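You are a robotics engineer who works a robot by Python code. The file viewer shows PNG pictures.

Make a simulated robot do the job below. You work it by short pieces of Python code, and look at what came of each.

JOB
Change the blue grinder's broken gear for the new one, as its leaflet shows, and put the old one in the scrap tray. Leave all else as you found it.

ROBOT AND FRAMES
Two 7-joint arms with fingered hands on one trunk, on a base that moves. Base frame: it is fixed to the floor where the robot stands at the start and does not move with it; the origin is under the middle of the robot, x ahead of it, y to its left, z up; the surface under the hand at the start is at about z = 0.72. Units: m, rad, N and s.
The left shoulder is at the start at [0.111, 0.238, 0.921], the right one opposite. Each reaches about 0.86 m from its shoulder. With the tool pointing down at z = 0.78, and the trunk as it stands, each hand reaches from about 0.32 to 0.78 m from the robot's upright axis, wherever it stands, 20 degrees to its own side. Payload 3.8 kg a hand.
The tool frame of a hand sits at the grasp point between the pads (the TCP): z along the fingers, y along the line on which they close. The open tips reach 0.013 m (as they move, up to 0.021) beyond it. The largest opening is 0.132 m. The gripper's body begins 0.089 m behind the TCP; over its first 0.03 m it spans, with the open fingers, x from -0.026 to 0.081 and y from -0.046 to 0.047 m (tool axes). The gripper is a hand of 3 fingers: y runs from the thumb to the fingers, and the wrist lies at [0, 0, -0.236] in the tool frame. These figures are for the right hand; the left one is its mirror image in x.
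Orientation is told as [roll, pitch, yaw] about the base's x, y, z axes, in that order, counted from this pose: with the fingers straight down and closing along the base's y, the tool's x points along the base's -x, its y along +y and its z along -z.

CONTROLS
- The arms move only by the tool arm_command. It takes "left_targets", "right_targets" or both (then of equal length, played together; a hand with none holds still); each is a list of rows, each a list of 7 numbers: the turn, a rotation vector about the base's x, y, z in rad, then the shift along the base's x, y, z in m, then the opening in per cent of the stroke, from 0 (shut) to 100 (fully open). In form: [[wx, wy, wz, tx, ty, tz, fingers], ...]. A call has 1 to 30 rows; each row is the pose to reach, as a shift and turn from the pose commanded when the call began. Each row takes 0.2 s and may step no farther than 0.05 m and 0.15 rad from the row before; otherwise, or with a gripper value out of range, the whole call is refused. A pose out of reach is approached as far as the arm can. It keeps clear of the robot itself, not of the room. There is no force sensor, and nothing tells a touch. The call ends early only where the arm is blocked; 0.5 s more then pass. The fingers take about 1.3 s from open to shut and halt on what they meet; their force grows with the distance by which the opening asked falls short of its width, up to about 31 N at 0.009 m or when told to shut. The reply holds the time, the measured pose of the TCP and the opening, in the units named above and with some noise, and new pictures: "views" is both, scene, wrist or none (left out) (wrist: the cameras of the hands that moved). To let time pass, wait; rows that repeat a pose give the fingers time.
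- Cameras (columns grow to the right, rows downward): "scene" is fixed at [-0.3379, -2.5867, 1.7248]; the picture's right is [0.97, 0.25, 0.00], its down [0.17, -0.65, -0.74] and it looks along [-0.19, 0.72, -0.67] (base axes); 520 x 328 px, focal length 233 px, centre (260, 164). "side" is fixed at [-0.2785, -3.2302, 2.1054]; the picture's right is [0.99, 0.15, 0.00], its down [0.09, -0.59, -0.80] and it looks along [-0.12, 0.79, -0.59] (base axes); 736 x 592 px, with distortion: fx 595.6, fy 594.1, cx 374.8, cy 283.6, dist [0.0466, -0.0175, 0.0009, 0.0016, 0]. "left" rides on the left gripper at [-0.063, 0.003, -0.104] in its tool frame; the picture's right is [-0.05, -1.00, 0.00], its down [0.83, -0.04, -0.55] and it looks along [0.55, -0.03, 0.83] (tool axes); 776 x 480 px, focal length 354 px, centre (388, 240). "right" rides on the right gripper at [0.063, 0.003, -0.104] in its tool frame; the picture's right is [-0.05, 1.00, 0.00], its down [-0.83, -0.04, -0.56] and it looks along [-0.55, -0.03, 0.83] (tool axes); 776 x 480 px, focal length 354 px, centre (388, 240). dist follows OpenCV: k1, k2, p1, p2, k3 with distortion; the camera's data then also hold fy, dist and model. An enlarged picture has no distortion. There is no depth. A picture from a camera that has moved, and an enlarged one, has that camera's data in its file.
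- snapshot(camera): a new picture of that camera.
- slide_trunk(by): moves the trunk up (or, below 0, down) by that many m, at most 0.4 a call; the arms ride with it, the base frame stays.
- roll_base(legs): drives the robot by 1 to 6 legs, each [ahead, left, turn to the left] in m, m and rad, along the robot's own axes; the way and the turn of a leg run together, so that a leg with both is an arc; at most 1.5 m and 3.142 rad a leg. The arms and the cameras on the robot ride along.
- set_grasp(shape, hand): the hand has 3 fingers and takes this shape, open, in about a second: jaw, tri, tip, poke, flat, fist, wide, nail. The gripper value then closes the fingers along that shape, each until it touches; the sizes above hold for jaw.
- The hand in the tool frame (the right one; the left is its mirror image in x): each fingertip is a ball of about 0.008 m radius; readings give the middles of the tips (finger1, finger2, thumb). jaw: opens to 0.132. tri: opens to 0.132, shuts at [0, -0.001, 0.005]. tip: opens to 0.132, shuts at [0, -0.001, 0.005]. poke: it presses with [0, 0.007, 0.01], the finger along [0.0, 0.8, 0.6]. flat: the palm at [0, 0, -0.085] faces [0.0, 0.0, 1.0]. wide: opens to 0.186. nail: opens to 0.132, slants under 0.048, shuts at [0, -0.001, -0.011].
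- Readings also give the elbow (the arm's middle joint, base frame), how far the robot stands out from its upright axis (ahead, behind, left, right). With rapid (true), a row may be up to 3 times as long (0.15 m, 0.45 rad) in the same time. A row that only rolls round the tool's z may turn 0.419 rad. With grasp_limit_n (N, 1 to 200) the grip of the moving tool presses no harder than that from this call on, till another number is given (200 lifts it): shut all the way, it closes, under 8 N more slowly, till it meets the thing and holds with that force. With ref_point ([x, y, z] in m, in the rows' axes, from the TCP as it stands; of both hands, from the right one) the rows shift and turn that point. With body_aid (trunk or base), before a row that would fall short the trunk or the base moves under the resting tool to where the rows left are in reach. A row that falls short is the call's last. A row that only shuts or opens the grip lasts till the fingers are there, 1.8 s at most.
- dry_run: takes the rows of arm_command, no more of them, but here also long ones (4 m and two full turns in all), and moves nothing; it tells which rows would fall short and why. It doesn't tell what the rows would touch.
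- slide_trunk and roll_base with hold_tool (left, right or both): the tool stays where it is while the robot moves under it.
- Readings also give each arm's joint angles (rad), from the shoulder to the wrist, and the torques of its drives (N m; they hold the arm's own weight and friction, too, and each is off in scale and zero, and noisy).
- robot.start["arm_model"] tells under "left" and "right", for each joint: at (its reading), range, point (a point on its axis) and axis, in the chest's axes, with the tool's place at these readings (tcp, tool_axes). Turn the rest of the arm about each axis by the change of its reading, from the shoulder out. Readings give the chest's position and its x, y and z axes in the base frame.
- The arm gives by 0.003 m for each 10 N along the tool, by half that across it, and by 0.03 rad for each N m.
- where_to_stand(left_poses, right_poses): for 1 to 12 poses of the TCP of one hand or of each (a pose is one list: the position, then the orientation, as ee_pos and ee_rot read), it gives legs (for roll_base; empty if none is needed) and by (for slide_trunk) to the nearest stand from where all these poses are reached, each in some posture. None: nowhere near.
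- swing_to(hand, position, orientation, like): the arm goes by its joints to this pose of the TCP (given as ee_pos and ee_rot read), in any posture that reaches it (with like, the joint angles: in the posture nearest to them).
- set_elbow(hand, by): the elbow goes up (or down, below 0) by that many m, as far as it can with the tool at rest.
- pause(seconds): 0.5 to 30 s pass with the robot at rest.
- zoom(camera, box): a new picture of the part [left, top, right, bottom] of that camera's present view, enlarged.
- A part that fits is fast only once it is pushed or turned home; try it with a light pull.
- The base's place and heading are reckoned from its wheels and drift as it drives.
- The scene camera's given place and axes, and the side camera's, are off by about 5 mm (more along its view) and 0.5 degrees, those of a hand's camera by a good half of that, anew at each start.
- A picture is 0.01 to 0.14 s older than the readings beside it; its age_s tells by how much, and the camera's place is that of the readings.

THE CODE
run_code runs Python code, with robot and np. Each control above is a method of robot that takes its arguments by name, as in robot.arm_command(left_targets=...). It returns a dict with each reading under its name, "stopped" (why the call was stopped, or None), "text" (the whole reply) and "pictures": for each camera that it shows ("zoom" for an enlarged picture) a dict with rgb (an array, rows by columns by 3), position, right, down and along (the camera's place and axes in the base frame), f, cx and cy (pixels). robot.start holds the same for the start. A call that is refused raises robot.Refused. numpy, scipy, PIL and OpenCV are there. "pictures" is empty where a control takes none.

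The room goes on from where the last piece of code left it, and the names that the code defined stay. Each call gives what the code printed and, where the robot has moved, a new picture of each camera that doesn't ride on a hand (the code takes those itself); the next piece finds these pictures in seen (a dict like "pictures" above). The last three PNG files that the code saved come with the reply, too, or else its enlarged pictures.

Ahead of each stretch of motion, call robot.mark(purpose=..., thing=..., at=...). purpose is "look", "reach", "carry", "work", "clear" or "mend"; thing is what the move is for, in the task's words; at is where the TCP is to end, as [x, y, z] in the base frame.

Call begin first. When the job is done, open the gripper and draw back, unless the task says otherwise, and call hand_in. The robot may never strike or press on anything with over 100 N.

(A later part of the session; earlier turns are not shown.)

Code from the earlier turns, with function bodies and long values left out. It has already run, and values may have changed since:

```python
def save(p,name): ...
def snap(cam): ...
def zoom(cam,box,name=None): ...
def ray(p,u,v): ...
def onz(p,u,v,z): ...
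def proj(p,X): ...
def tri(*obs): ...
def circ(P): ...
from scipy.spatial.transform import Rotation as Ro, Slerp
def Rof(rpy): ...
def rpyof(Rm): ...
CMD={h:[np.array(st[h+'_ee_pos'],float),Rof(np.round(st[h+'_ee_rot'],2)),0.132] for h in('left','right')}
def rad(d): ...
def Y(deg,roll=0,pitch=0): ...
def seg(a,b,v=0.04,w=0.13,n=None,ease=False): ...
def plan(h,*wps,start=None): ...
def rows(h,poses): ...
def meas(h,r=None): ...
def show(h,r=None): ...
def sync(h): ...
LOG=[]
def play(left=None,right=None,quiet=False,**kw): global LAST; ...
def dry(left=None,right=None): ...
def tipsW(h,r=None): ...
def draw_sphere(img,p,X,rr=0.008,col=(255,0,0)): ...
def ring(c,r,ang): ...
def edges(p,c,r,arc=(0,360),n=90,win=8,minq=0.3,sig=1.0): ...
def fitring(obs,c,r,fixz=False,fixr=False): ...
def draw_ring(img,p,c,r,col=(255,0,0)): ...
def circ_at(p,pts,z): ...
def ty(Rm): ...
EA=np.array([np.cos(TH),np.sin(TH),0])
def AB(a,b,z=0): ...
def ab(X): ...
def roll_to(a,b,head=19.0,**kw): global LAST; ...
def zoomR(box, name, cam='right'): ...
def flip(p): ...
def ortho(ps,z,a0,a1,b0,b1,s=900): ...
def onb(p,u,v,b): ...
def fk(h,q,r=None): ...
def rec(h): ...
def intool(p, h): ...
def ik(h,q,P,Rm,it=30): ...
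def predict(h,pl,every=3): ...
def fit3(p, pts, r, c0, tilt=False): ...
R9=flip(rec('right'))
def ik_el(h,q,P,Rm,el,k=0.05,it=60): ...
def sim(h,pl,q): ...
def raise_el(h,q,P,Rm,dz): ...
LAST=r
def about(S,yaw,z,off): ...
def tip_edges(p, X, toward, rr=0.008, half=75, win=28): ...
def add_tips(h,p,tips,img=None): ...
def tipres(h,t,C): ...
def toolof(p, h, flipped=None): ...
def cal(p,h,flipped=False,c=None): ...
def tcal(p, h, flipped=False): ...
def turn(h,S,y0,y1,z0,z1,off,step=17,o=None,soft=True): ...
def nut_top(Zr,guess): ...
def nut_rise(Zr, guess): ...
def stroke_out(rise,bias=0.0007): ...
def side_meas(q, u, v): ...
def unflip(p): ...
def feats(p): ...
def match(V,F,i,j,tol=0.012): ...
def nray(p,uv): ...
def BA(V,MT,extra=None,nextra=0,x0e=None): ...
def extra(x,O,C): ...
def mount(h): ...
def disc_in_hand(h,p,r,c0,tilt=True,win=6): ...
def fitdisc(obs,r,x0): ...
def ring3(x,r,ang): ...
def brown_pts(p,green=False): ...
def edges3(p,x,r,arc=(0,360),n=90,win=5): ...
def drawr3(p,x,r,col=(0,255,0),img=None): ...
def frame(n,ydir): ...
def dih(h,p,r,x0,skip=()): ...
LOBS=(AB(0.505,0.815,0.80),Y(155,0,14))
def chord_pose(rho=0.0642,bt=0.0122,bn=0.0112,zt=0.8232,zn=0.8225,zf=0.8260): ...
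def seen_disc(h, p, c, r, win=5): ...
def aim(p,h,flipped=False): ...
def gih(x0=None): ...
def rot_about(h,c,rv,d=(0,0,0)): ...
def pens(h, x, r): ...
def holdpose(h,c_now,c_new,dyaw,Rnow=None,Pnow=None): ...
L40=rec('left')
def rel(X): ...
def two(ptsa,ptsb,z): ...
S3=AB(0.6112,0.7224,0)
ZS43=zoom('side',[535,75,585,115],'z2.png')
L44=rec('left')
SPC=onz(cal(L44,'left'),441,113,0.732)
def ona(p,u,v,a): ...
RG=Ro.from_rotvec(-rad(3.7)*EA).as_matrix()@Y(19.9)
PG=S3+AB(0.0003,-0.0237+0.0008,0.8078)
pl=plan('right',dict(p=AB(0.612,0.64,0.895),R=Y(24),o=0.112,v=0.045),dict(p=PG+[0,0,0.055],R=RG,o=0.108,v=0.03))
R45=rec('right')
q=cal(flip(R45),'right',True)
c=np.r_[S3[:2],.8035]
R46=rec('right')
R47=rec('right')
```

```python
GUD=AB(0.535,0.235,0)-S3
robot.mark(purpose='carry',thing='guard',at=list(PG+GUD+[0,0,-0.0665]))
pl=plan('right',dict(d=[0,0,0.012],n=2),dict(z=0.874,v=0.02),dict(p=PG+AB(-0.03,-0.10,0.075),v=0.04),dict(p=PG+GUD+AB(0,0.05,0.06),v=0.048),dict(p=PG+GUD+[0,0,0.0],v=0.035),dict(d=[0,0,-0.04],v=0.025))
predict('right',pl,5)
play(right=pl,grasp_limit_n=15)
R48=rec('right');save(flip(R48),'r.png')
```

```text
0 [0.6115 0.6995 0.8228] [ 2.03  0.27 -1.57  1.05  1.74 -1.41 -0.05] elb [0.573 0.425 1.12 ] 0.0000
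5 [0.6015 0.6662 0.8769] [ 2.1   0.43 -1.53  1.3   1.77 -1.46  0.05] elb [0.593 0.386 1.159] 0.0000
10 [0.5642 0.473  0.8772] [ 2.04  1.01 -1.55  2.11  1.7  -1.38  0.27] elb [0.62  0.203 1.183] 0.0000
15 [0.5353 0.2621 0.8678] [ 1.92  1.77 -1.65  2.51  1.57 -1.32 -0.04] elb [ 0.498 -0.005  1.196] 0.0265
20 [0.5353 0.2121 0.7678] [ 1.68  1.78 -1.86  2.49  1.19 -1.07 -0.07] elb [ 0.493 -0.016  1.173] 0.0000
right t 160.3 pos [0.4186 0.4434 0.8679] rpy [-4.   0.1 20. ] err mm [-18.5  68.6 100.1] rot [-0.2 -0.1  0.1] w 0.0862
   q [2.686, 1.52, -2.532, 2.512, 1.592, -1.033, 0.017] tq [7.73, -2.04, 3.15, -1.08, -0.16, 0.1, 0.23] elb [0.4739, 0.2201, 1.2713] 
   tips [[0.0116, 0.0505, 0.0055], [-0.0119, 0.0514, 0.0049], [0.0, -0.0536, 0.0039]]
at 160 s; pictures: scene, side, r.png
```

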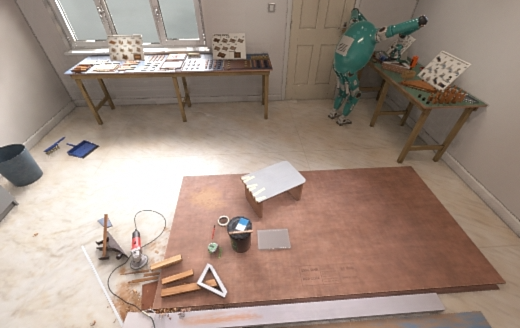

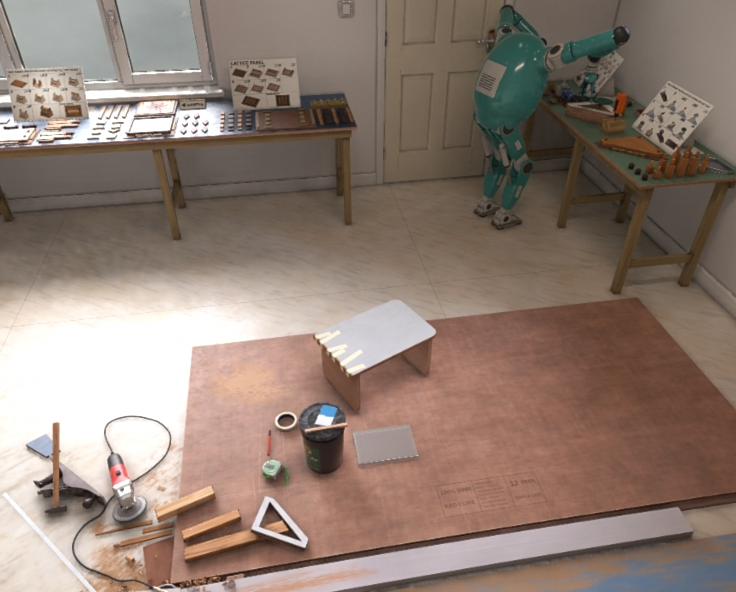

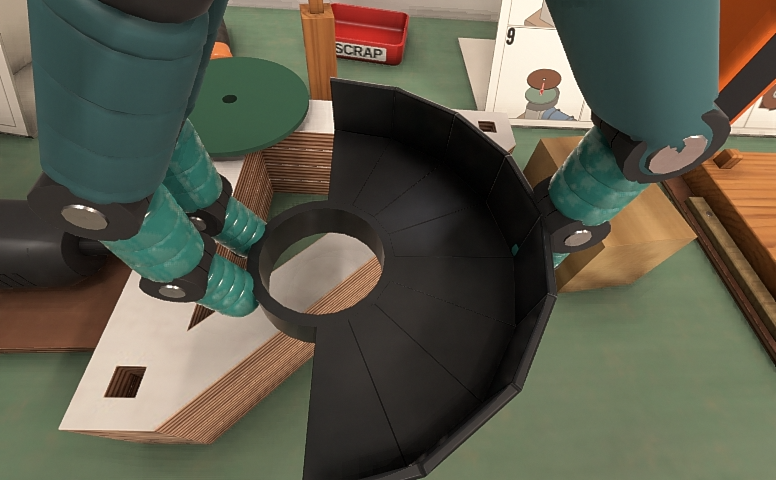

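```python
print([l for l in LAST['text'].split('\n') if not l.startswith(('left_','right_','chest','trunk','robot x','stands'))]);print({k:v for k,v in LAST.items() if not k.startswith(('left_','right_','pictures','text'))})
sync('right');CMD['right'][1]=RG.copy()
pl=plan('right',dict(p=AB(0.548,0.25,0.83),v=0.025),dict(p=AB(0.54,0.215,0.80),v=0.025),dict(p=PG+GUD+[0,0,-0.04],v=0.02))
predict('right',pl,1);dry(right=pl+plan('right',dict(d=[0,0,-0.027]),start=pl[-1]))
```

```text
['time: 160.3', 'right hand out of reach, approached as far as the arm can: row 16 (row 16: joint 3, 4 at its end (1 is at the shoulder); short by 0.022 m and 0.0 rad)', "right joints allow a turn about the tool's z of: [2.967, -2.967]"]
{'stopped': None, 'time': 160.3, 'right hand out of reach, approached as far as the arm can': 'row 16 (row 16: joint 3, 4 at its end (1 is at the shoulder); short by 0.022 m and 0.0 rad)', "right joints allow a turn about the tool's z of": [2.967, -2.967], 'trunk travel left (down, up)': [-0.406, 0.075], 'robot x, y, heading': [0.0009, 0.4608, 0.682], 'stands out': [0.542, 0.28, 0.556, 0.56], 'chest position': [0.0255, 0.4806, 1.1093], 'chest axes': [[0.7183, 0.5777, -0.3877], [-0.6267, 0.7792, 0.0001], [0.3022, 0.2429, 0.9218]]}
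0 [0.5428 0.272  0.8553] [ 2.65  1.55 -2.56  2.5   1.53 -1.01  0.  ] elb [0.518 0.045 1.265] 0.0000
1 [0.5454 0.261  0.8426] [ 2.6   1.59 -2.57  2.49  1.48 -1.02 -0.02] elb [0.516 0.036 1.253] 0.0001
2 [0.548 0.25  0.83 ] [ 2.55  1.62 -2.57  2.48  1.43 -1.01 -0.04] elb [0.513 0.027 1.243] 0.0001
3 [0.544  0.2325 0.815 ] [ 2.48  1.69 -2.57  2.49  1.35 -1.02 -0.07] elb [0.503 0.01  1.228] 0.0001
4 [0.54  0.215 0.8  ] [ 2.42  1.75 -2.57  2.49  1.28 -1.02 -0.1 ] elb [ 0.491 -0.005  1.214] 0.0001
5 [0.5377 0.2136 0.7839] [ 2.35  1.71 -2.57  2.48  1.22 -0.96 -0.05] elb [0.502 0.003 1.213] 0.0001
6 [0.5353 0.2121 0.7678] [ 2.28  1.66 -2.57  2.46  1.15 -0.91  0.01] elb [0.513 0.012 1.21 ] 0.0001
every row is in reach
right fingertips at the last pose, as now bent (base frame): [[0.408, 0.419, 0.733], [0.431, 0.427, 0.733], [0.455, 0.325, 0.741]]
at 160 s; pictures: scene, side
```

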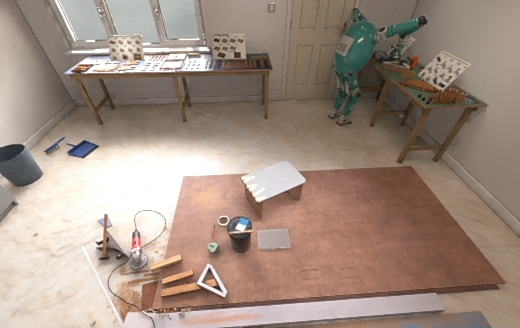

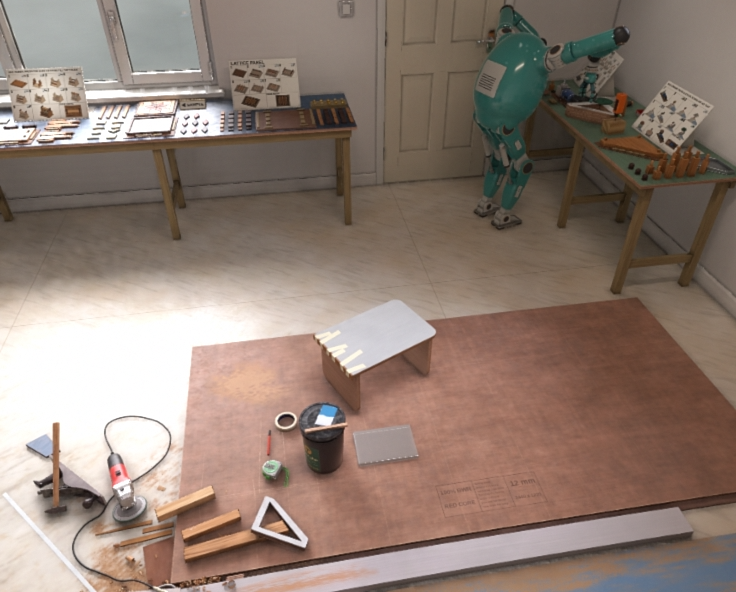

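```python
def play(left=None,right=None,quiet=False,check=True,**kw):
    global LAST
    P={h:list(x) for h,x in(('left',left),('right',right)) if x}
    n=max(len(x) for x in P.values())
    for h in P: P[h]+= [P[h][-1]]*(n-len(P[h]))
    for i in range(0,n,30):
        args={h+'_targets':rows(h,P[h][i:i+30]) for h in P}
        if check:
            t=robot.dry_run(**args)['text']
            if 'every row is in reach' not in t: raise RuntimeError('dry run: '+t)
        r=robot.arm_command(**args,**kw)
        LAST=r;LOG.append({k:v for k,v in r.items() if k!='pictures'})
        for h in P: CMD[h]=list(P[h][min(i+29,n-1)])
        if r['stopped'] or 'out of reach' in r['text']:
            print(r['text'])
            for h in P: show(h);sync(h)
            raise RuntimeError('stopped: %s'%r['stopped'])
    if not quiet:
        for h in P: show(h)
    return True
play(right=pl)
R49=rec('right');save(flip(R49),'r.png')
```

```text
right t 162.2 pos [0.4363 0.3761 0.767 ] rpy [-4.   0.1 20. ] err mm [-0.8  1.3 -0.8] rot [-0.3 -0.   0.1] w 0.0862
   q [2.047, 1.738, -2.278, 2.48, 1.176, -1.004, -0.045] tq [6.71, 4.06, 2.26, 0.86, -0.07, 0.1, 0.27] elb [0.4771, 0.162, 1.1879] 
   tips [[0.0116, 0.0505, 0.0055], [-0.0119, 0.0514, 0.0049], [0.0, -0.0536, 0.0039]]
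at 162 s; pictures: scene, side, r.png
```

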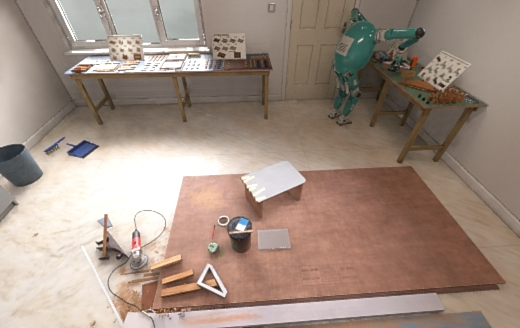

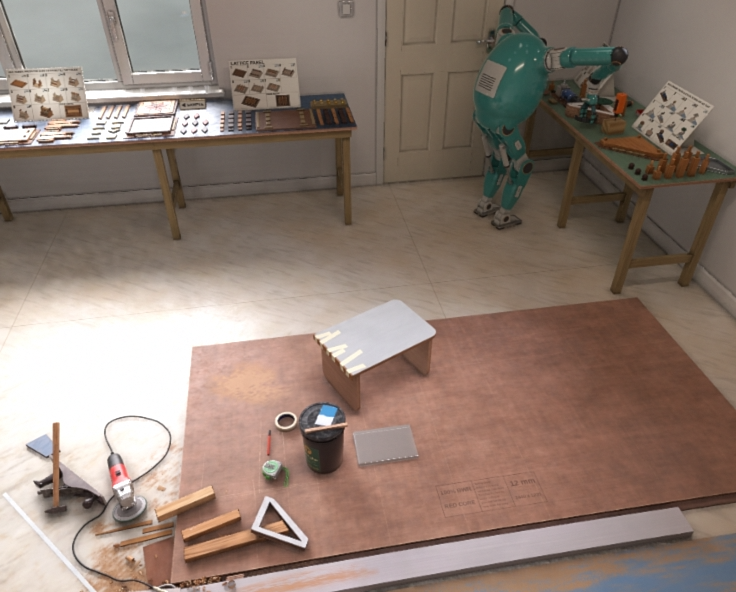

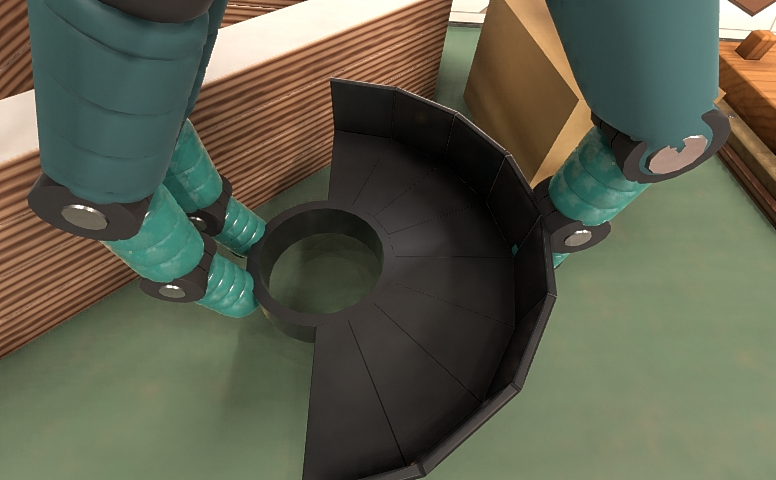

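```python
play(right=plan('right',dict(z=0.7422,v=0.01,ease=True)))
GUPOSE=(CMD['right'][0].copy(),CMD['right'][1].copy())
robot.mark(purpose='clear',thing='guard',at=list(GUPOSE[0]+[0,0,0.05]))
play(right=plan('right',dict(o=0.108,n=1)))
R50=rec('right');save(flip(R50),'r.png');ZS50=zoom('side',[575,85,645,141],'z1.png')
```

```text
right t 163.3 pos [0.4372 0.3771 0.7431] rpy [-4.   0.1 20. ] err mm [0.1 2.3 0.9] rot [-0.3 -0.   0.1] w 0.0862
   q [1.876, 1.686, -2.173, 2.445, 1.103, -0.97, 0.005] tq [7.0, 5.79, 2.24, 1.85, -0.04, 0.05, 0.24] elb [0.4864, 0.1739, 1.1719] 
   tips [[0.0116, 0.0505, 0.0055], [-0.0119, 0.0514, 0.0049], [0.0, -0.0536, 0.0039]]
right t 164.7 pos [0.4373 0.3772 0.7431] rpy [-4.   0.1 20. ] err mm [0.2 2.4 0.9] rot [-0.3 -0.   0.1] w 0.1071
   q [1.878, 1.686, -2.173, 2.445, 1.103, -0.969, 0.005] tq [6.24, 6.03, 2.19, 1.12, 0.09, -0.04, 0.25] elb [0.4852, 0.1734, 1.1749] 
   tips [[0.0124, 0.0621, 0.0059], [-0.0114, 0.0622, 0.0056], [-0.0001, -0.0635, 0.0044]]
at 165 s; pictures: scene, side, r.png, z1.png
```

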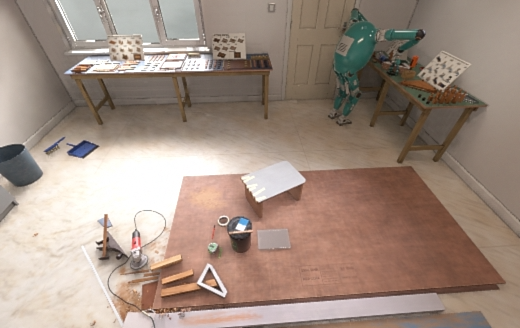

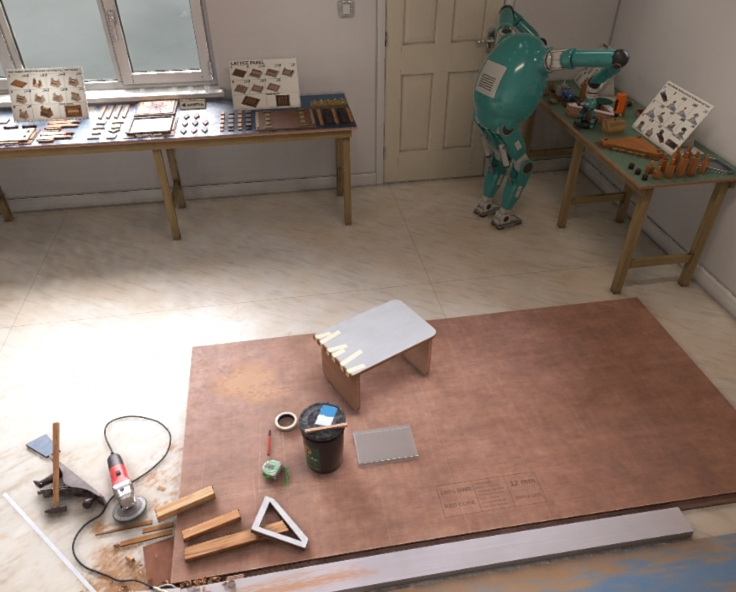

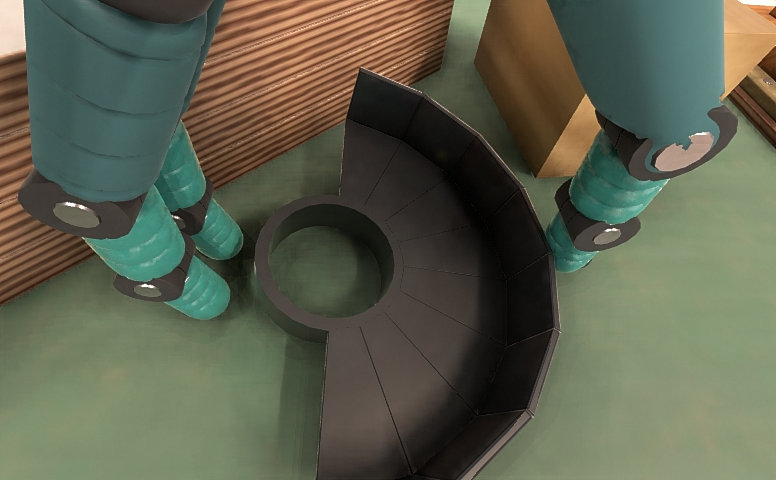

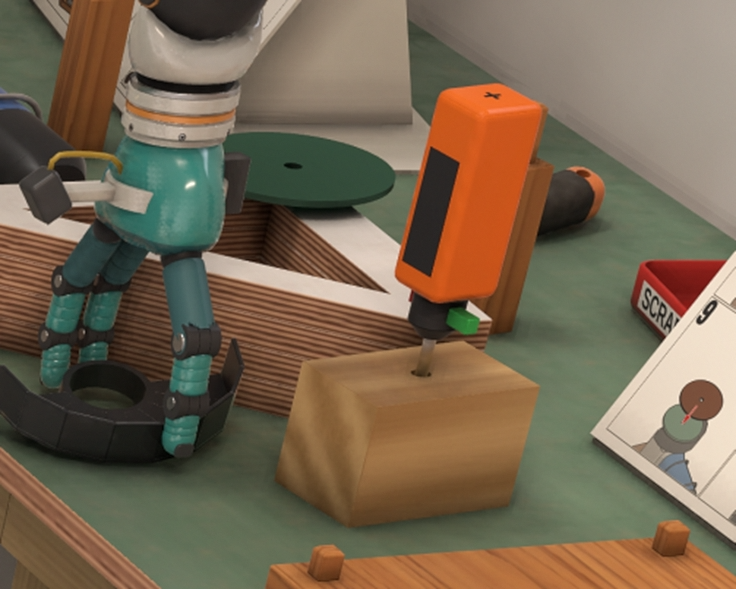

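```python
CMD['right'][0]=CMD['right'][0]+np.array([-0.0002,0.0015,0.0003]);GUPOSE=(CMD['right'][0].copy(),CMD['right'][1].copy())
robot.mark(purpose='reach',thing='power screwdriver',at=list(AB(0.66,0.10,0.865)))
pl=plan('right',dict(d=AB(0.002,-0.004,0.02),o=0.118,n=2),dict(p=AB(0.555,0.205,0.81),R=Y(12),v=0.025),dict(p=AB(0.58,0.185,0.865),R=Y(-8),o=0.11,v=0.03))
play(right=pl)
R51=flip(rec('right'));save(R51,'r.png')
c=proj(cal(R51,'right',True),AB(0.66,0.10,0.817));print(c)
ZD51=zoomR([c[0]-75,c[1]-55,c[0]+75,c[1]+55],'z1.png')
```

```text
right t 166.8 pos [0.4888 0.3625 0.8658] rpy [-0.3  0.2 -8.2] err mm [ 0.6 -1.3  0.8] rot [-0.3  0.2 -0.2] w 0.109
   q [2.098, 2.053, -1.918, 2.391, 1.609, -1.26, -0.028] tq [3.2, 3.29, 3.62, 0.1, -0.09, 0.0, 0.16] elb [0.4137, 0.0898, 1.1928] 
   tips [[0.0117, 0.0608, 0.0064], [-0.0126, 0.0611, 0.0059], [0.0001, -0.0609, 0.0048]]
[438.9888 140.9883]
at 167 s; pictures: scene, side, r.png, z1.png
```

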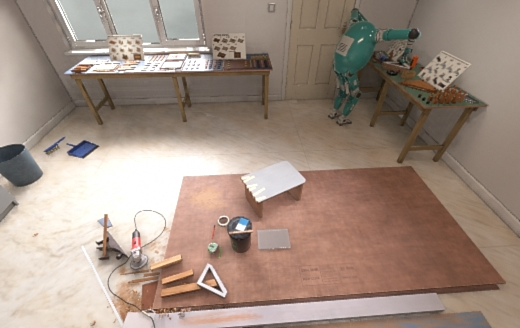

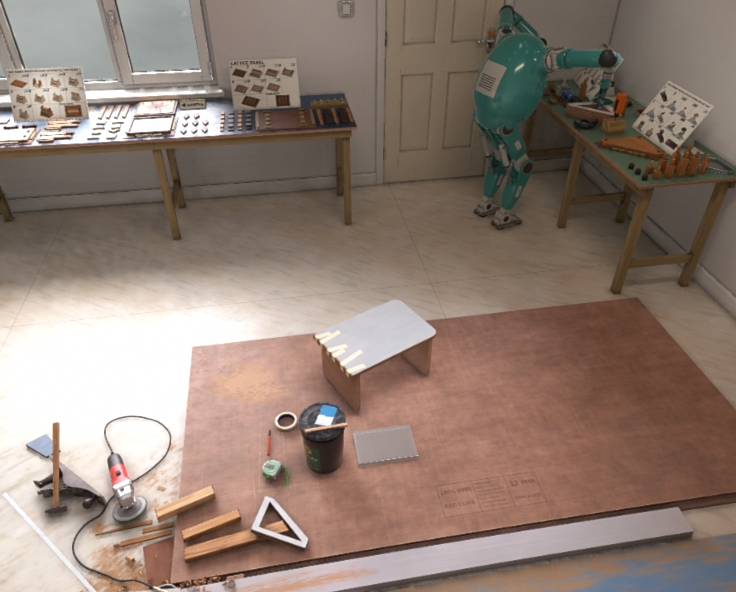

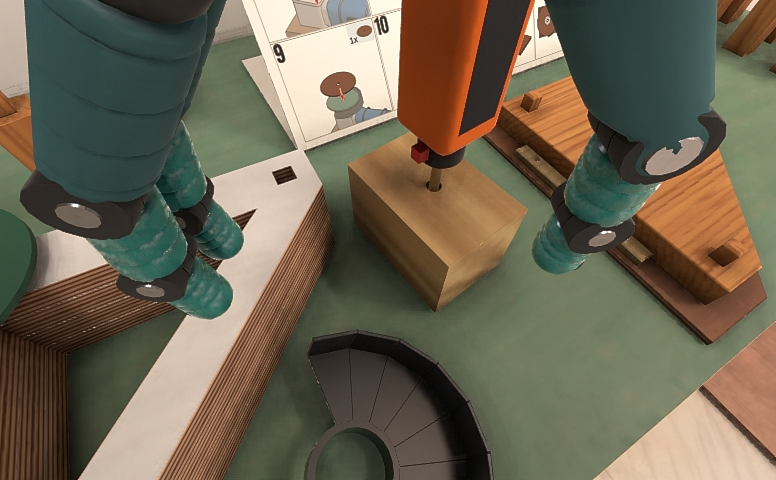

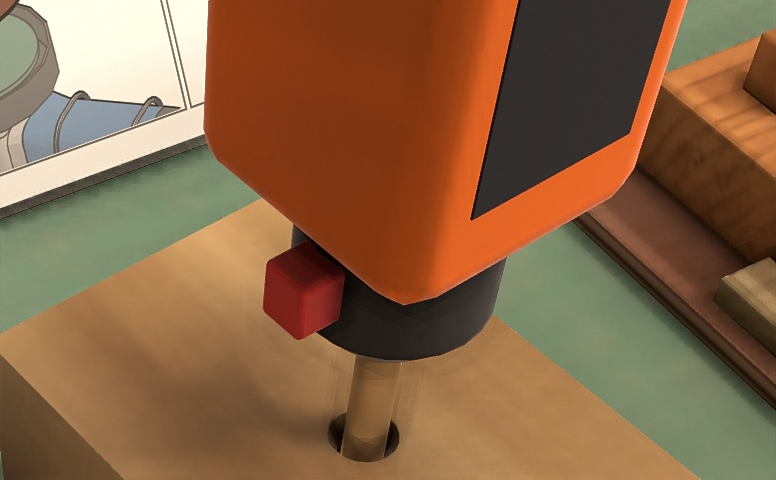

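```python
q=cal(ZD51,'right',True);HOLE=onz(q,364,436,0.787);print('hole',ab(HOLE))
q=cal(R51,'right',True);print([ab(onz(q,u,v,.787)) for u,v in[(349,166),(447,265),(527,210)]],ab(onz(q,436,311,.72)))
pl=plan('right',dict(p=AB(0.582,0.175,0.94),R=Y(-25),o=0.09,v=0.04),dict(p=AB(0.61,0.145,0.985),R=Y(-48),o=0.08,v=0.03),dict(p=AB(0.658,0.103,0.975),R=Y(-71),o=0.075,v=0.03))
predict('right',pl,4)
play(right=pl)
R52=rec('right');save(R52,'r.png');ZD52=zoom('right',[270,60,510,260],'z1.png')
```

```text
hole [0.6509 0.1061 0.787 ]
[array([0.697 , 0.1483, 0.787 ]), array([0.5951, 0.1344, 0.787 ]), array([0.6029, 0.0647, 0.787 ])] [0.5932 0.134  0.72  ]
0 [0.5807 0.1817 0.89  ] [ 2.14  2.09 -1.87  2.39  1.67 -1.34  0.04] elb [ 0.409 -0.054  1.191] 0.0000
4 [0.596  0.16   0.9625] [ 2.25  2.15 -1.71  2.28  1.84 -1.58  0.32] elb [ 0.394 -0.06   1.188] 0.0000
8 [0.634 0.124 0.98 ] [ 2.25  2.13 -1.7   2.09  1.84 -1.63  0.55] elb [ 0.398 -0.058  1.19 ] 0.0000
10 [0.658 0.103 0.975] [ 2.23  2.11 -1.73  1.98  1.82 -1.61  0.66] elb [ 0.405 -0.056  1.192] 0.0000
right t 169.8 pos [0.5883 0.3107 0.975 ] rpy [ -0.1   0.3 -70.9] err mm [-0.3 -0.9  0. ] rot [0.3 0.1 0.1] w 0.0759
   q [2.197, 2.105, -1.709, 1.97, 1.827, -1.599, 0.648] tq [3.27, 1.18, 5.34, -1.45, 0.01, 0.18, 0.1] elb [0.4012, 0.0808, 1.1976] 
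   tips [[0.0114, 0.0448, 0.0054], [-0.0126, 0.0447, 0.0057], [0.0006, -0.0466, 0.004]]
at 170 s; pictures: scene, side, r.png, z1.png
```

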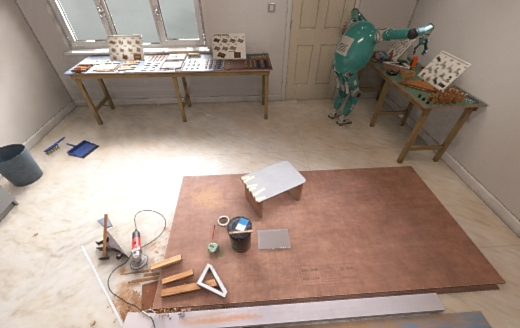

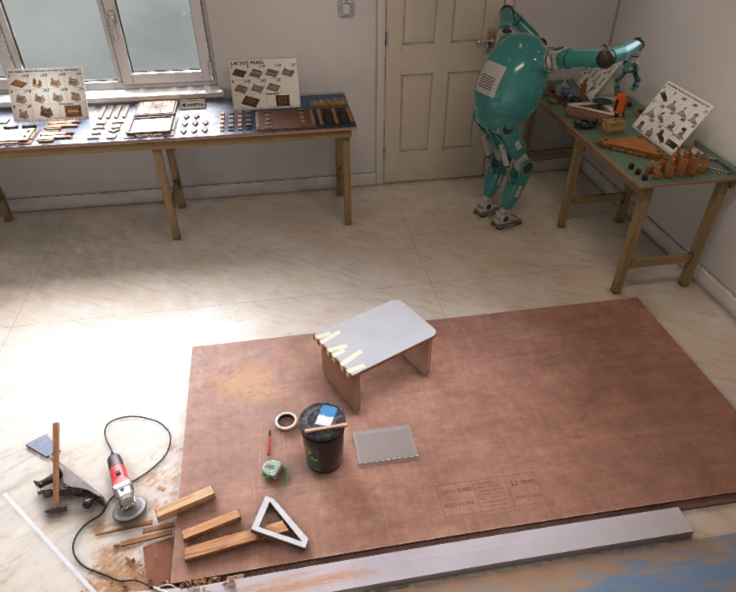

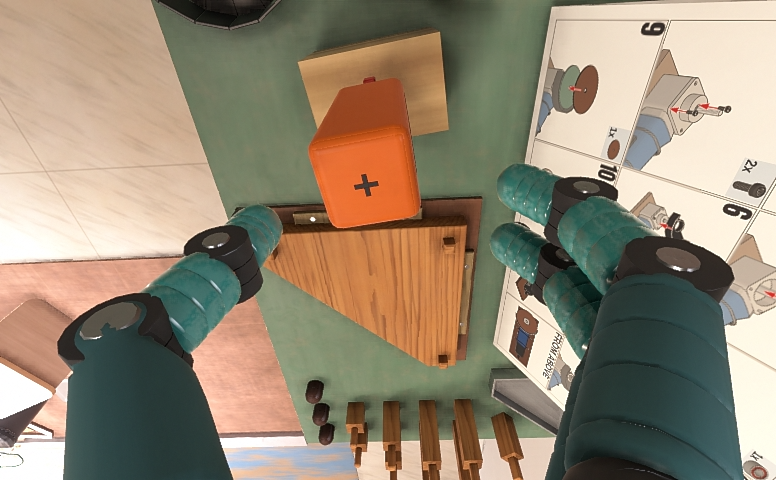

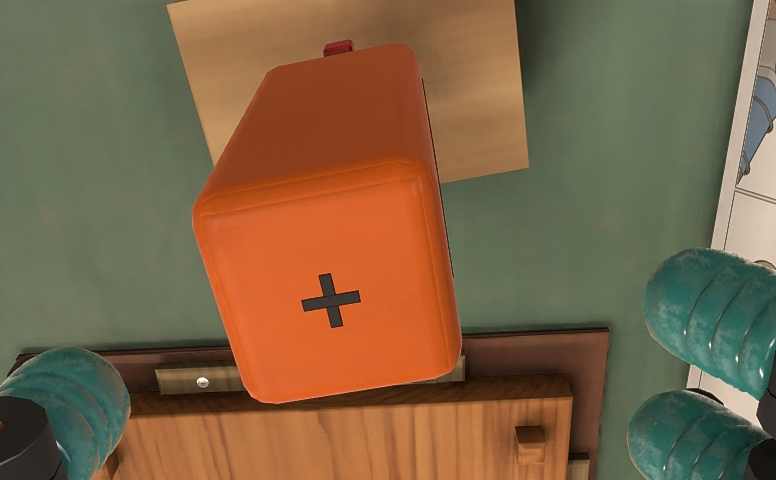

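```python
q1=cal(R51,'right',True);q2=cal(R52,'right');qz=cal(ZD52,'right')
for a,b in[((349,166),(440,32)),((447,265),(298,62))]: X,e=tri((q1,*a),(q2,*b));print('block',ab(X),e)
zb=X[2];HOLE=onz(cal(ZD51,'right',True),364,436,zb);print('hole',ab(HOLE))
# side camera, shifted so that the hole agrees
off=np.array([421.5,374])-proj(ZS50,HOLE);print(off)
X,e=tri((qz,331,300),(ZS50,492-off[0],96-off[1]));print('top',ab(X),e);DT=X
P=np.array([ab(onz(qz,u,v,DT[2])) for u,v in[(302,306),(360,296),(325,274),(337,326)]]);print(np.rad2deg(np.arctan2(*(P[1]-P[0])[1::-1])),np.rad2deg(np.arctan2(*(P[2]-P[3])[1::-1])))
E=np.array([ab(onz(qz,u,v,DT[2]-.003)) for u,v in[(197,235),(243,385),(440,210),(461,345),(280,403),(440,377)]]);print(E,np.rad2deg(np.arctan2(*(E[0]-E[1])[1::-1])),np.rad2deg(np.arctan2(*(E[2]-E[3])[1::-1])),np.rad2deg(np.arctan2(*(E[5]-E[4])[1::-1])))
for n,(u,v) in dict(green=(470,323),bodybottom=(447,290),chuckbottom=(428,330)).items(): print(n,ab(ona(ZS50,u-off[0],v-off[1],0.652)))
qd=cal(ZD51,'right',True);print('red end',ab(tri((qd,282,298),(qz,338,44))[0]),'pad corners',[ab(ona(qd,u,v,a)) for u,v,a in[(472,220,.630),(630,133,.633)]])
```

```text
block [0.6963 0.1492 0.788 ] [0.0006, 0.0006]
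block [0.5931 0.1366 0.792 ] [0.0001, 0.0001]
hole [0.6474 0.1092 0.792 ]
[30.3892  5.1889]
top [0.6484 0.1078 0.9484] [0.0001, 0.0001]
7.528665333630561 97.09020540790472
[[0.6274 0.119  0.9454]
 [0.6308 0.0904 0.9454]
 [0.6671 0.1211 0.9454]
 [0.6704 0.0965 0.9454]
 [0.6371 0.0862 0.9454]
 [0.6666 0.0902 0.9454]] 96.84898289708474 97.68750902818206 7.62355631719228
green [0.652  0.0823 0.831 ]
bodybottom [0.652  0.1116 0.8388]
chuckbottom [0.652  0.1205 0.8127]
red end [0.646  0.1284 0.8299] pad corners [array([0.63  , 0.1132, 0.8481]), array([0.633 , 0.0872, 0.8484])]
at 170 s; pictures: none, as the robot has not moved
```

```python
DRP=AB(0.6487,0.1078,0.8645)+np.array([0.0003,0.0006,0]);YDR=-63.6
pl=plan('right',dict(p=np.r_[DRP[:2],0.955],R=Y(YDR),o=0.064,n=2),dict(p=DRP,v=0.025,ease=True))
play(right=pl)
R53=rec('right');save(R53,'r.png');ZS53=zoom('side',[590,70,660,126],'z1.png')
```

```text
right t 171.7 pos [0.5783 0.3128 0.8651] rpy [ -0.1   0.2 -63.6] err mm [-0.3 -0.9  0.6] rot [0.2 0.2 0. ] w 0.063
   q [2.0, 2.065, -1.881, 2.058, 1.707, -1.234, 0.565] tq [3.66, 4.39, 5.16, -0.8, -0.12, 0.19, 0.35] elb [0.4095, 0.087, 1.197] 
   tips [[0.013, 0.0395, 0.0055], [-0.0117, 0.0385, 0.0055], [-0.0001, -0.04, 0.0037]]
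at 172 s; pictures: scene, side, r.png, z1.png
```

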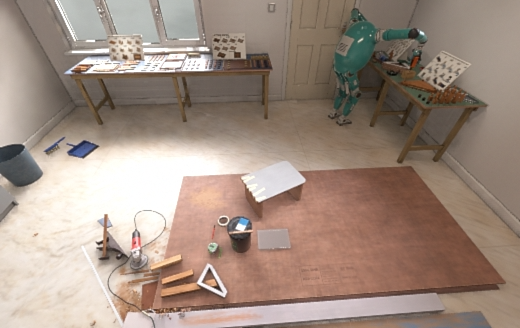

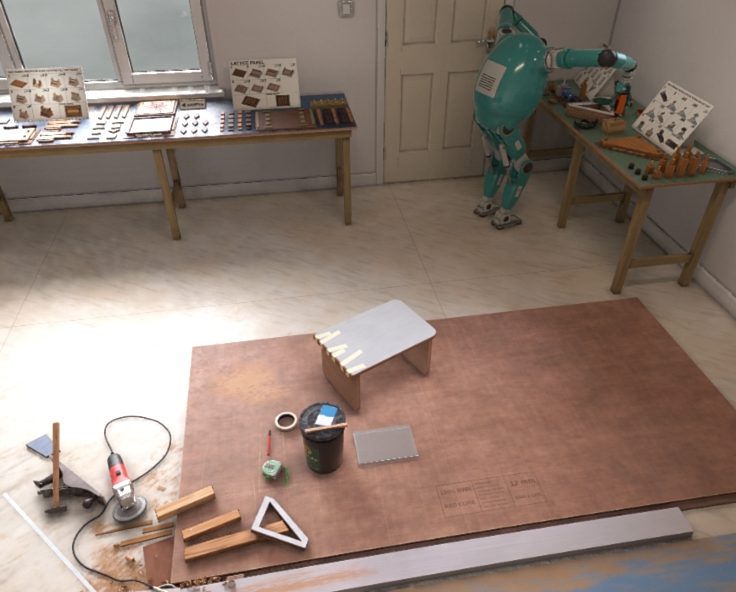

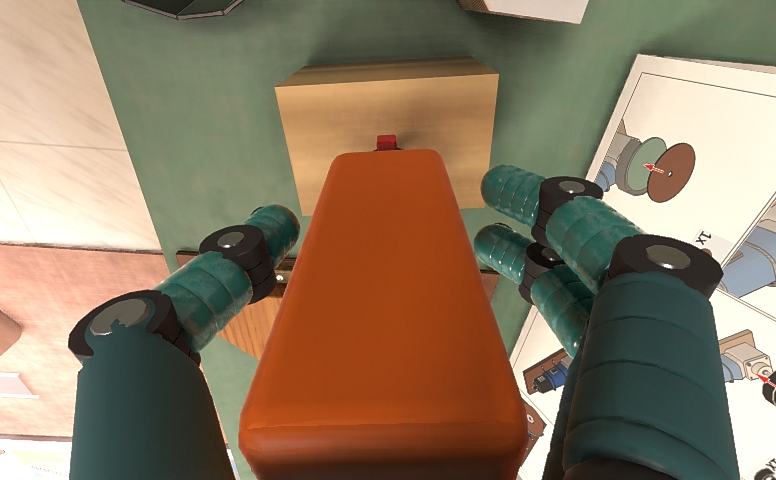

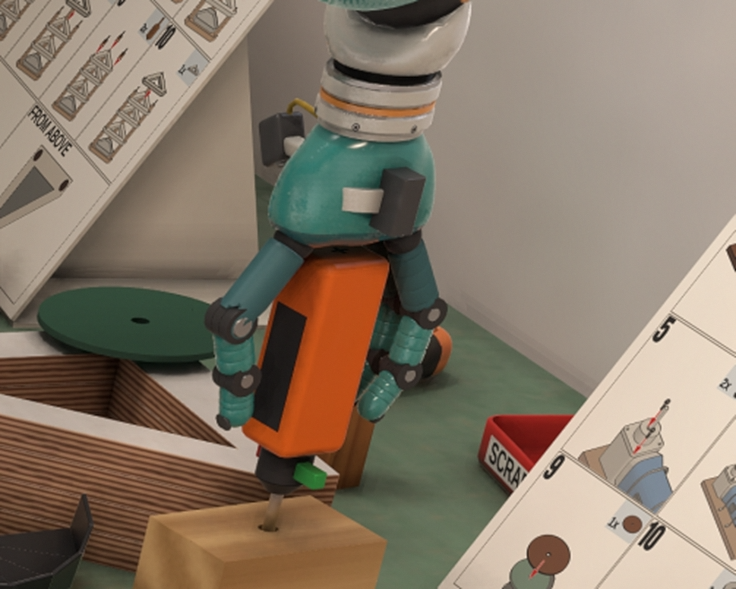

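```python
play(right=plan('right',dict(o=0.0,n=1)),grasp_limit_n=30)
R54=rec('right');save(R54,'r.png');ZS54=zoom('side',[590,70,660,126],'z1.png')
```

```text
right t 173.5 pos [0.5785 0.3128 0.865 ] rpy [  0.    0.2 -63.6] err mm [-0.1 -0.9  0.5] rot [0.2 0.1 0. ] w 0.0377
   q [2.0, 2.066, -1.881, 2.059, 1.707, -1.232, 0.565] tq [3.97, 4.53, 4.81, -1.0, 0.14, 0.02, 0.15] elb [0.4084, 0.0848, 1.1972] 
   tips [[0.0121, 0.0267, 0.0052], [-0.0116, 0.0271, 0.0052], [0.0001, -0.0257, 0.0027]]
at 174 s; pictures: scene, side, r.png, z1.png
```

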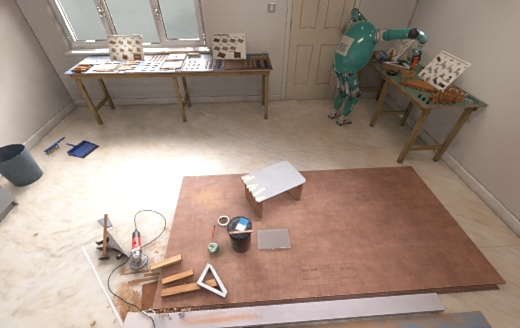

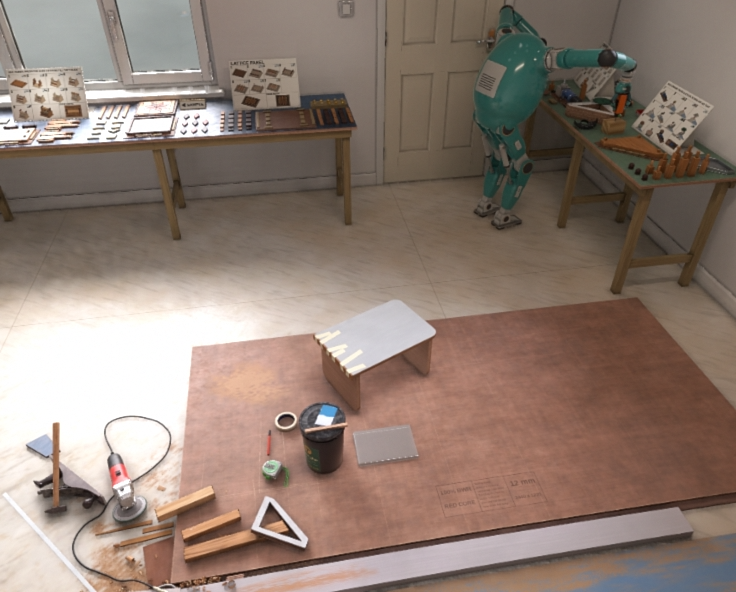

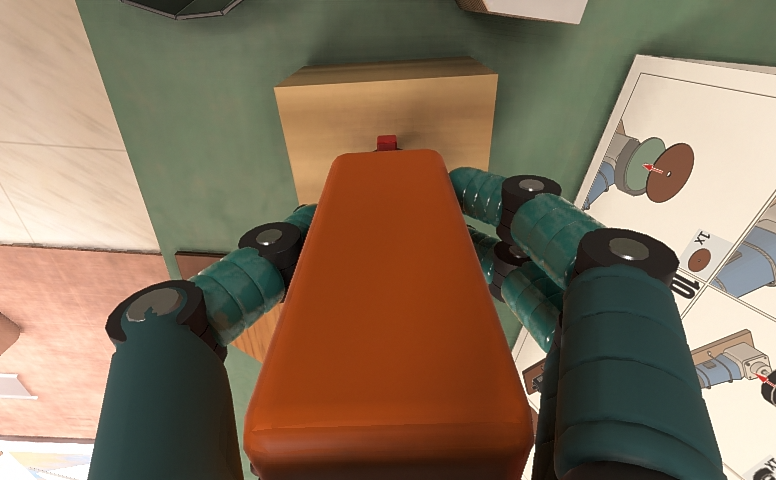

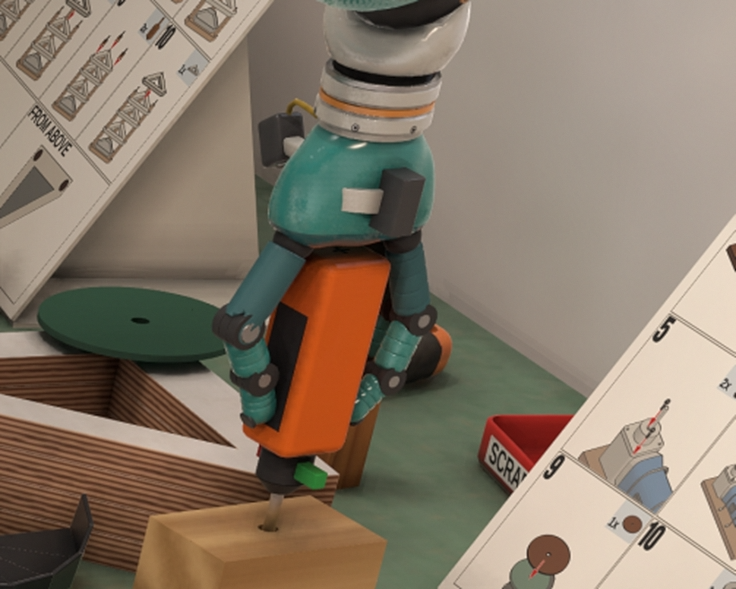

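```python
DRPOSE=(CMD['right'][0].copy(),CMD['right'][1].copy())
robot.mark(purpose='carry',thing='power screwdriver',at=list(S3+AB(-0.026,-0.026,0.93)))
play(right=plan('right',dict(d=[0,0,0.085],v=0.02,ease=True)))
R55=rec('right');save(R55,'r.png');ZS55=zoom('side',[595,75,655,123],'z1.png');ZC55=zoom('scene',[395,40,435,72],'z2.png')
```

```text
right t 175.3 pos [0.5789 0.3129 0.9498] rpy [ -0.1   0.3 -63.6] err mm [ 0.3 -0.8  0.3] rot [0.3 0.3 0. ] w 0.0377
   q [2.18, 2.122, -1.765, 2.033, 1.798, -1.524, 0.546] tq [4.56, 1.16, 6.76, -1.77, 0.1, -0.01, 0.17] elb [0.3949, 0.0748, 1.1925] 
   tips [[0.0121, 0.0267, 0.0052], [-0.0116, 0.0271, 0.0052], [0.0001, -0.0257, 0.0027]]
at 175 s; pictures: scene, side, r.png, z1.png, z2.png
```

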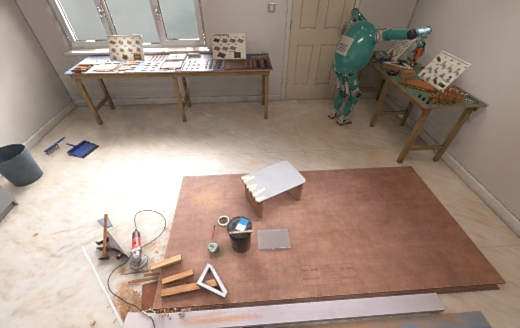

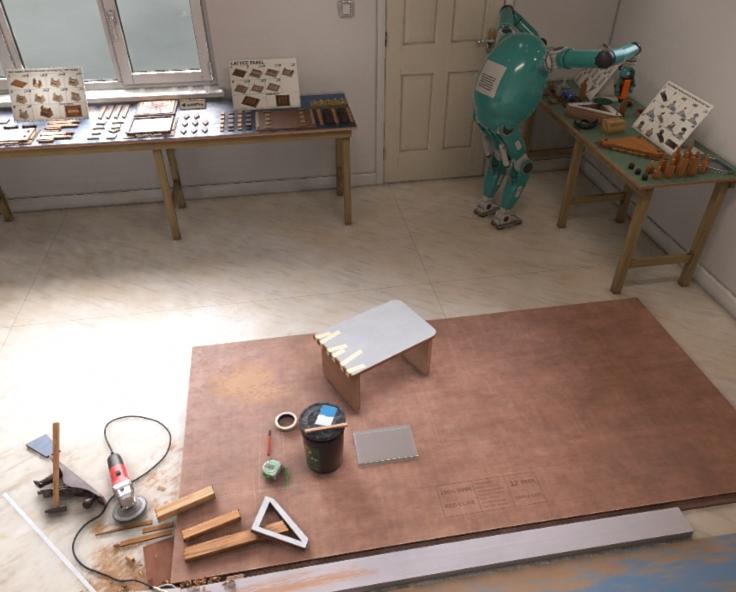

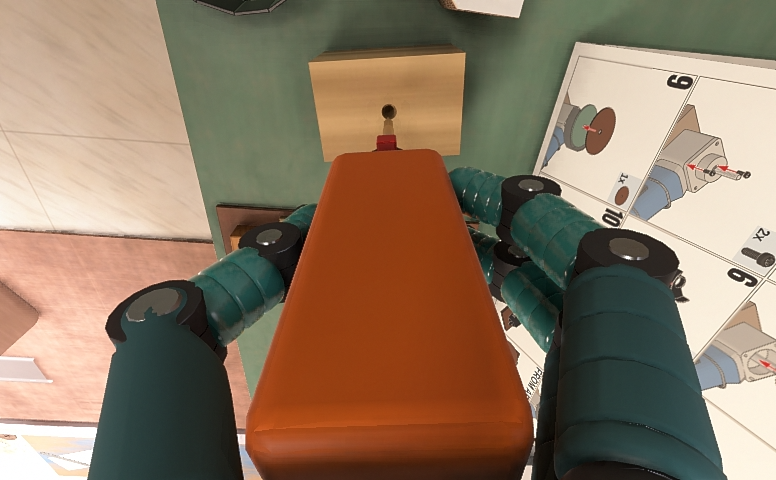

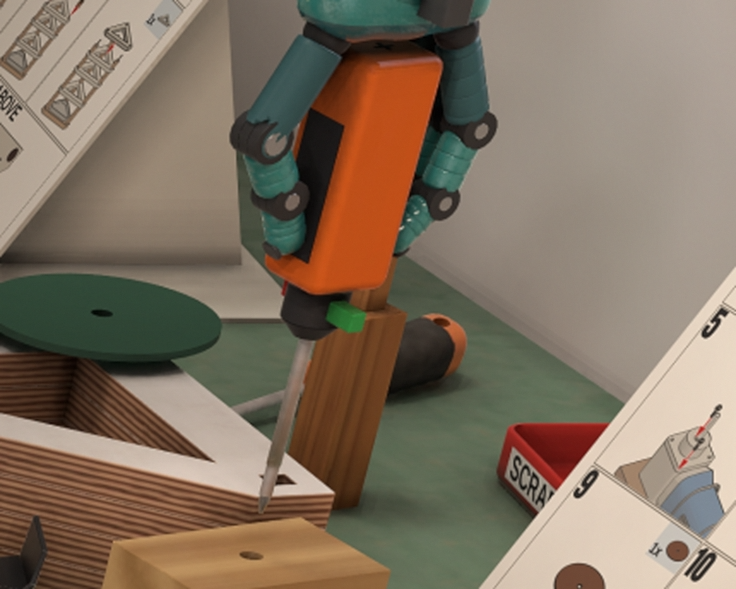

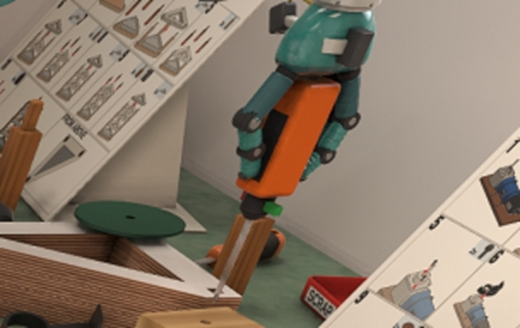

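```python
ZT55=zoom('right',[358,95,418,155],'z3.png')
YT=118;dirT=np.array([np.cos(rad(YT)),np.sin(rad(YT)),0])
PT=AB(0.60,0.60,0.985)
plr=plan('right',dict(p=AB(0.645,0.13,0.98),R=Y(-50),v=0.03),dict(p=AB(0.62,0.40,0.99),R=Y(40),v=0.045,w=0.145),dict(p=PT,R=Y(YT),v=0.04,w=0.145))
SL=PT+0.029*dirT+[0,0,-0.035]
RLT=Y(YT,0,52);LEAD=np.array([0.012,0.008,0.005])
def lead_at(X): return X-RLT@LEAD
pll=plan('left',dict(p=AB(0.53,0.80,0.87),R=Y(145,0,18),o=0.09,v=0.025),dict(p=lead_at(SL+0.04*dirT),R=RLT,o=0.0,v=0.02,w=0.09))
print(len(plr),len(pll));predict('right',plr,6);predict('left',pll,3)
o=sim('left',pll,LAST['left_joint angles']);print(o[o[:,1].argmax()].round(3))
```

```text
23 13
0 [0.6471 0.1191 0.9647] [ 2.2   2.11 -1.73  2.05  1.81 -1.57  0.47] elb [ 0.405 -0.056  1.195] 0.0000
6 [0.6336 0.2527 0.9845] [ 2.27  1.8  -1.67  2.17  1.9  -1.54  0.06] elb [ 0.485 -0.007  1.221] 0.0000
12 [0.62 0.4  0.99] [ 2.3   1.36 -1.61  2.07  1.95 -1.46 -0.44] elb [0.569 0.106 1.249] 0.0000
18 [0.608 0.52  0.987] [ 2.3   0.98 -1.58  1.84  1.96 -1.43 -1.12] elb [0.6   0.223 1.253] 0.0000
22 [0.6   0.6   0.985] [ 2.31  0.74 -1.56  1.6   1.97 -1.45 -1.64] elb [0.598 0.302 1.247] 0.0000
0 [0.5113 0.8113 0.8175] [ 2.12  1.42 -2.06  2.05 -1.42  0.74  1.33] elb [0.248 0.978 1.205] 0.0000
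3 [0.53 0.8  0.87] [ 2.19  1.44 -1.99  2.   -1.23  0.84  1.09] elb [0.241 0.976 1.219] 0.0000
6 [0.5518 0.7602 0.8945] [ 2.14  1.42 -1.9   1.93 -0.95  0.8   0.75] elb [0.25  0.976 1.211] 0.0000
9 [0.5736 0.7204 0.9191] [ 2.05  1.36 -1.8   1.82 -0.66  0.82  0.41] elb [0.269 0.972 1.197] 0.0000
12 [0.5953 0.6806 0.9436] [ 1.97  1.25 -1.7   1.68 -0.41  0.9   0.11] elb [0.298 0.963 1.177] 0.0000
[ 0.248  0.978  1.205  0.     2.124  1.419 -2.063  2.046 -1.424  0.744  1.333]
at 175 s; pictures: z3.png
```

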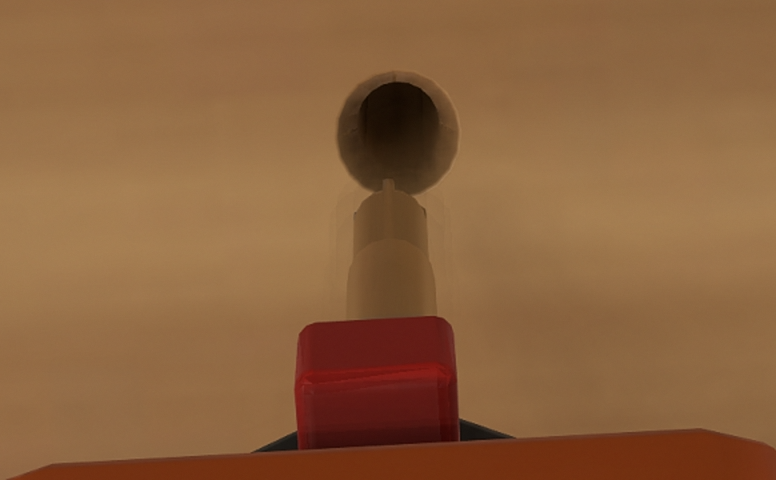

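```python
robot.mark(purpose='carry',thing='power screwdriver',at=list(PT))
play(left=[CMD['left']]*8+pll,right=plr)
print(ab(np.array(LAST['left_elbow'])))
L56=flip(rec('left'));save(L56,'l.png');R56=rec('right');save(R56,'r.png')
```

```text
Traceback (most recent call last):
  File "code95", line 3, in <module>
    play(left=[CMD['left']]*8+pll,right=plr)
    ~~~~^^^^^^^^^^^^^^^^^^^^^^^^^^^^^^^^^^^^
  File "code86", line 11, in play
    if 'every row is in reach' not in t: raise RuntimeError('dry run: '+t)
                                         ^^^^^^^^^^^^^^^^^^^^^^^^^^^^^^^^^
RuntimeError: dry run: right hand would fall short: row 23 (row 23: joint 5, 7 at its end (1 is at the shoulder); short by 0.004 m and 1.047 rad; another posture of the arm reaches the last pose; with body_aid the robot looks for a place from which the rows are in reach)
left fingertips at the last pose, as now bent (base frame): [[0.274, 0.805, 0.931], [0.281, 0.792, 0.95], [0.409, 0.87, 0.941]]
right fingertips at the last pose, as now bent (base frame): [[0.354, 0.738, 0.98], [0.342, 0.76, 0.98], [0.395, 0.774, 0.982]]
at 175 s; pictures: scene, side
```

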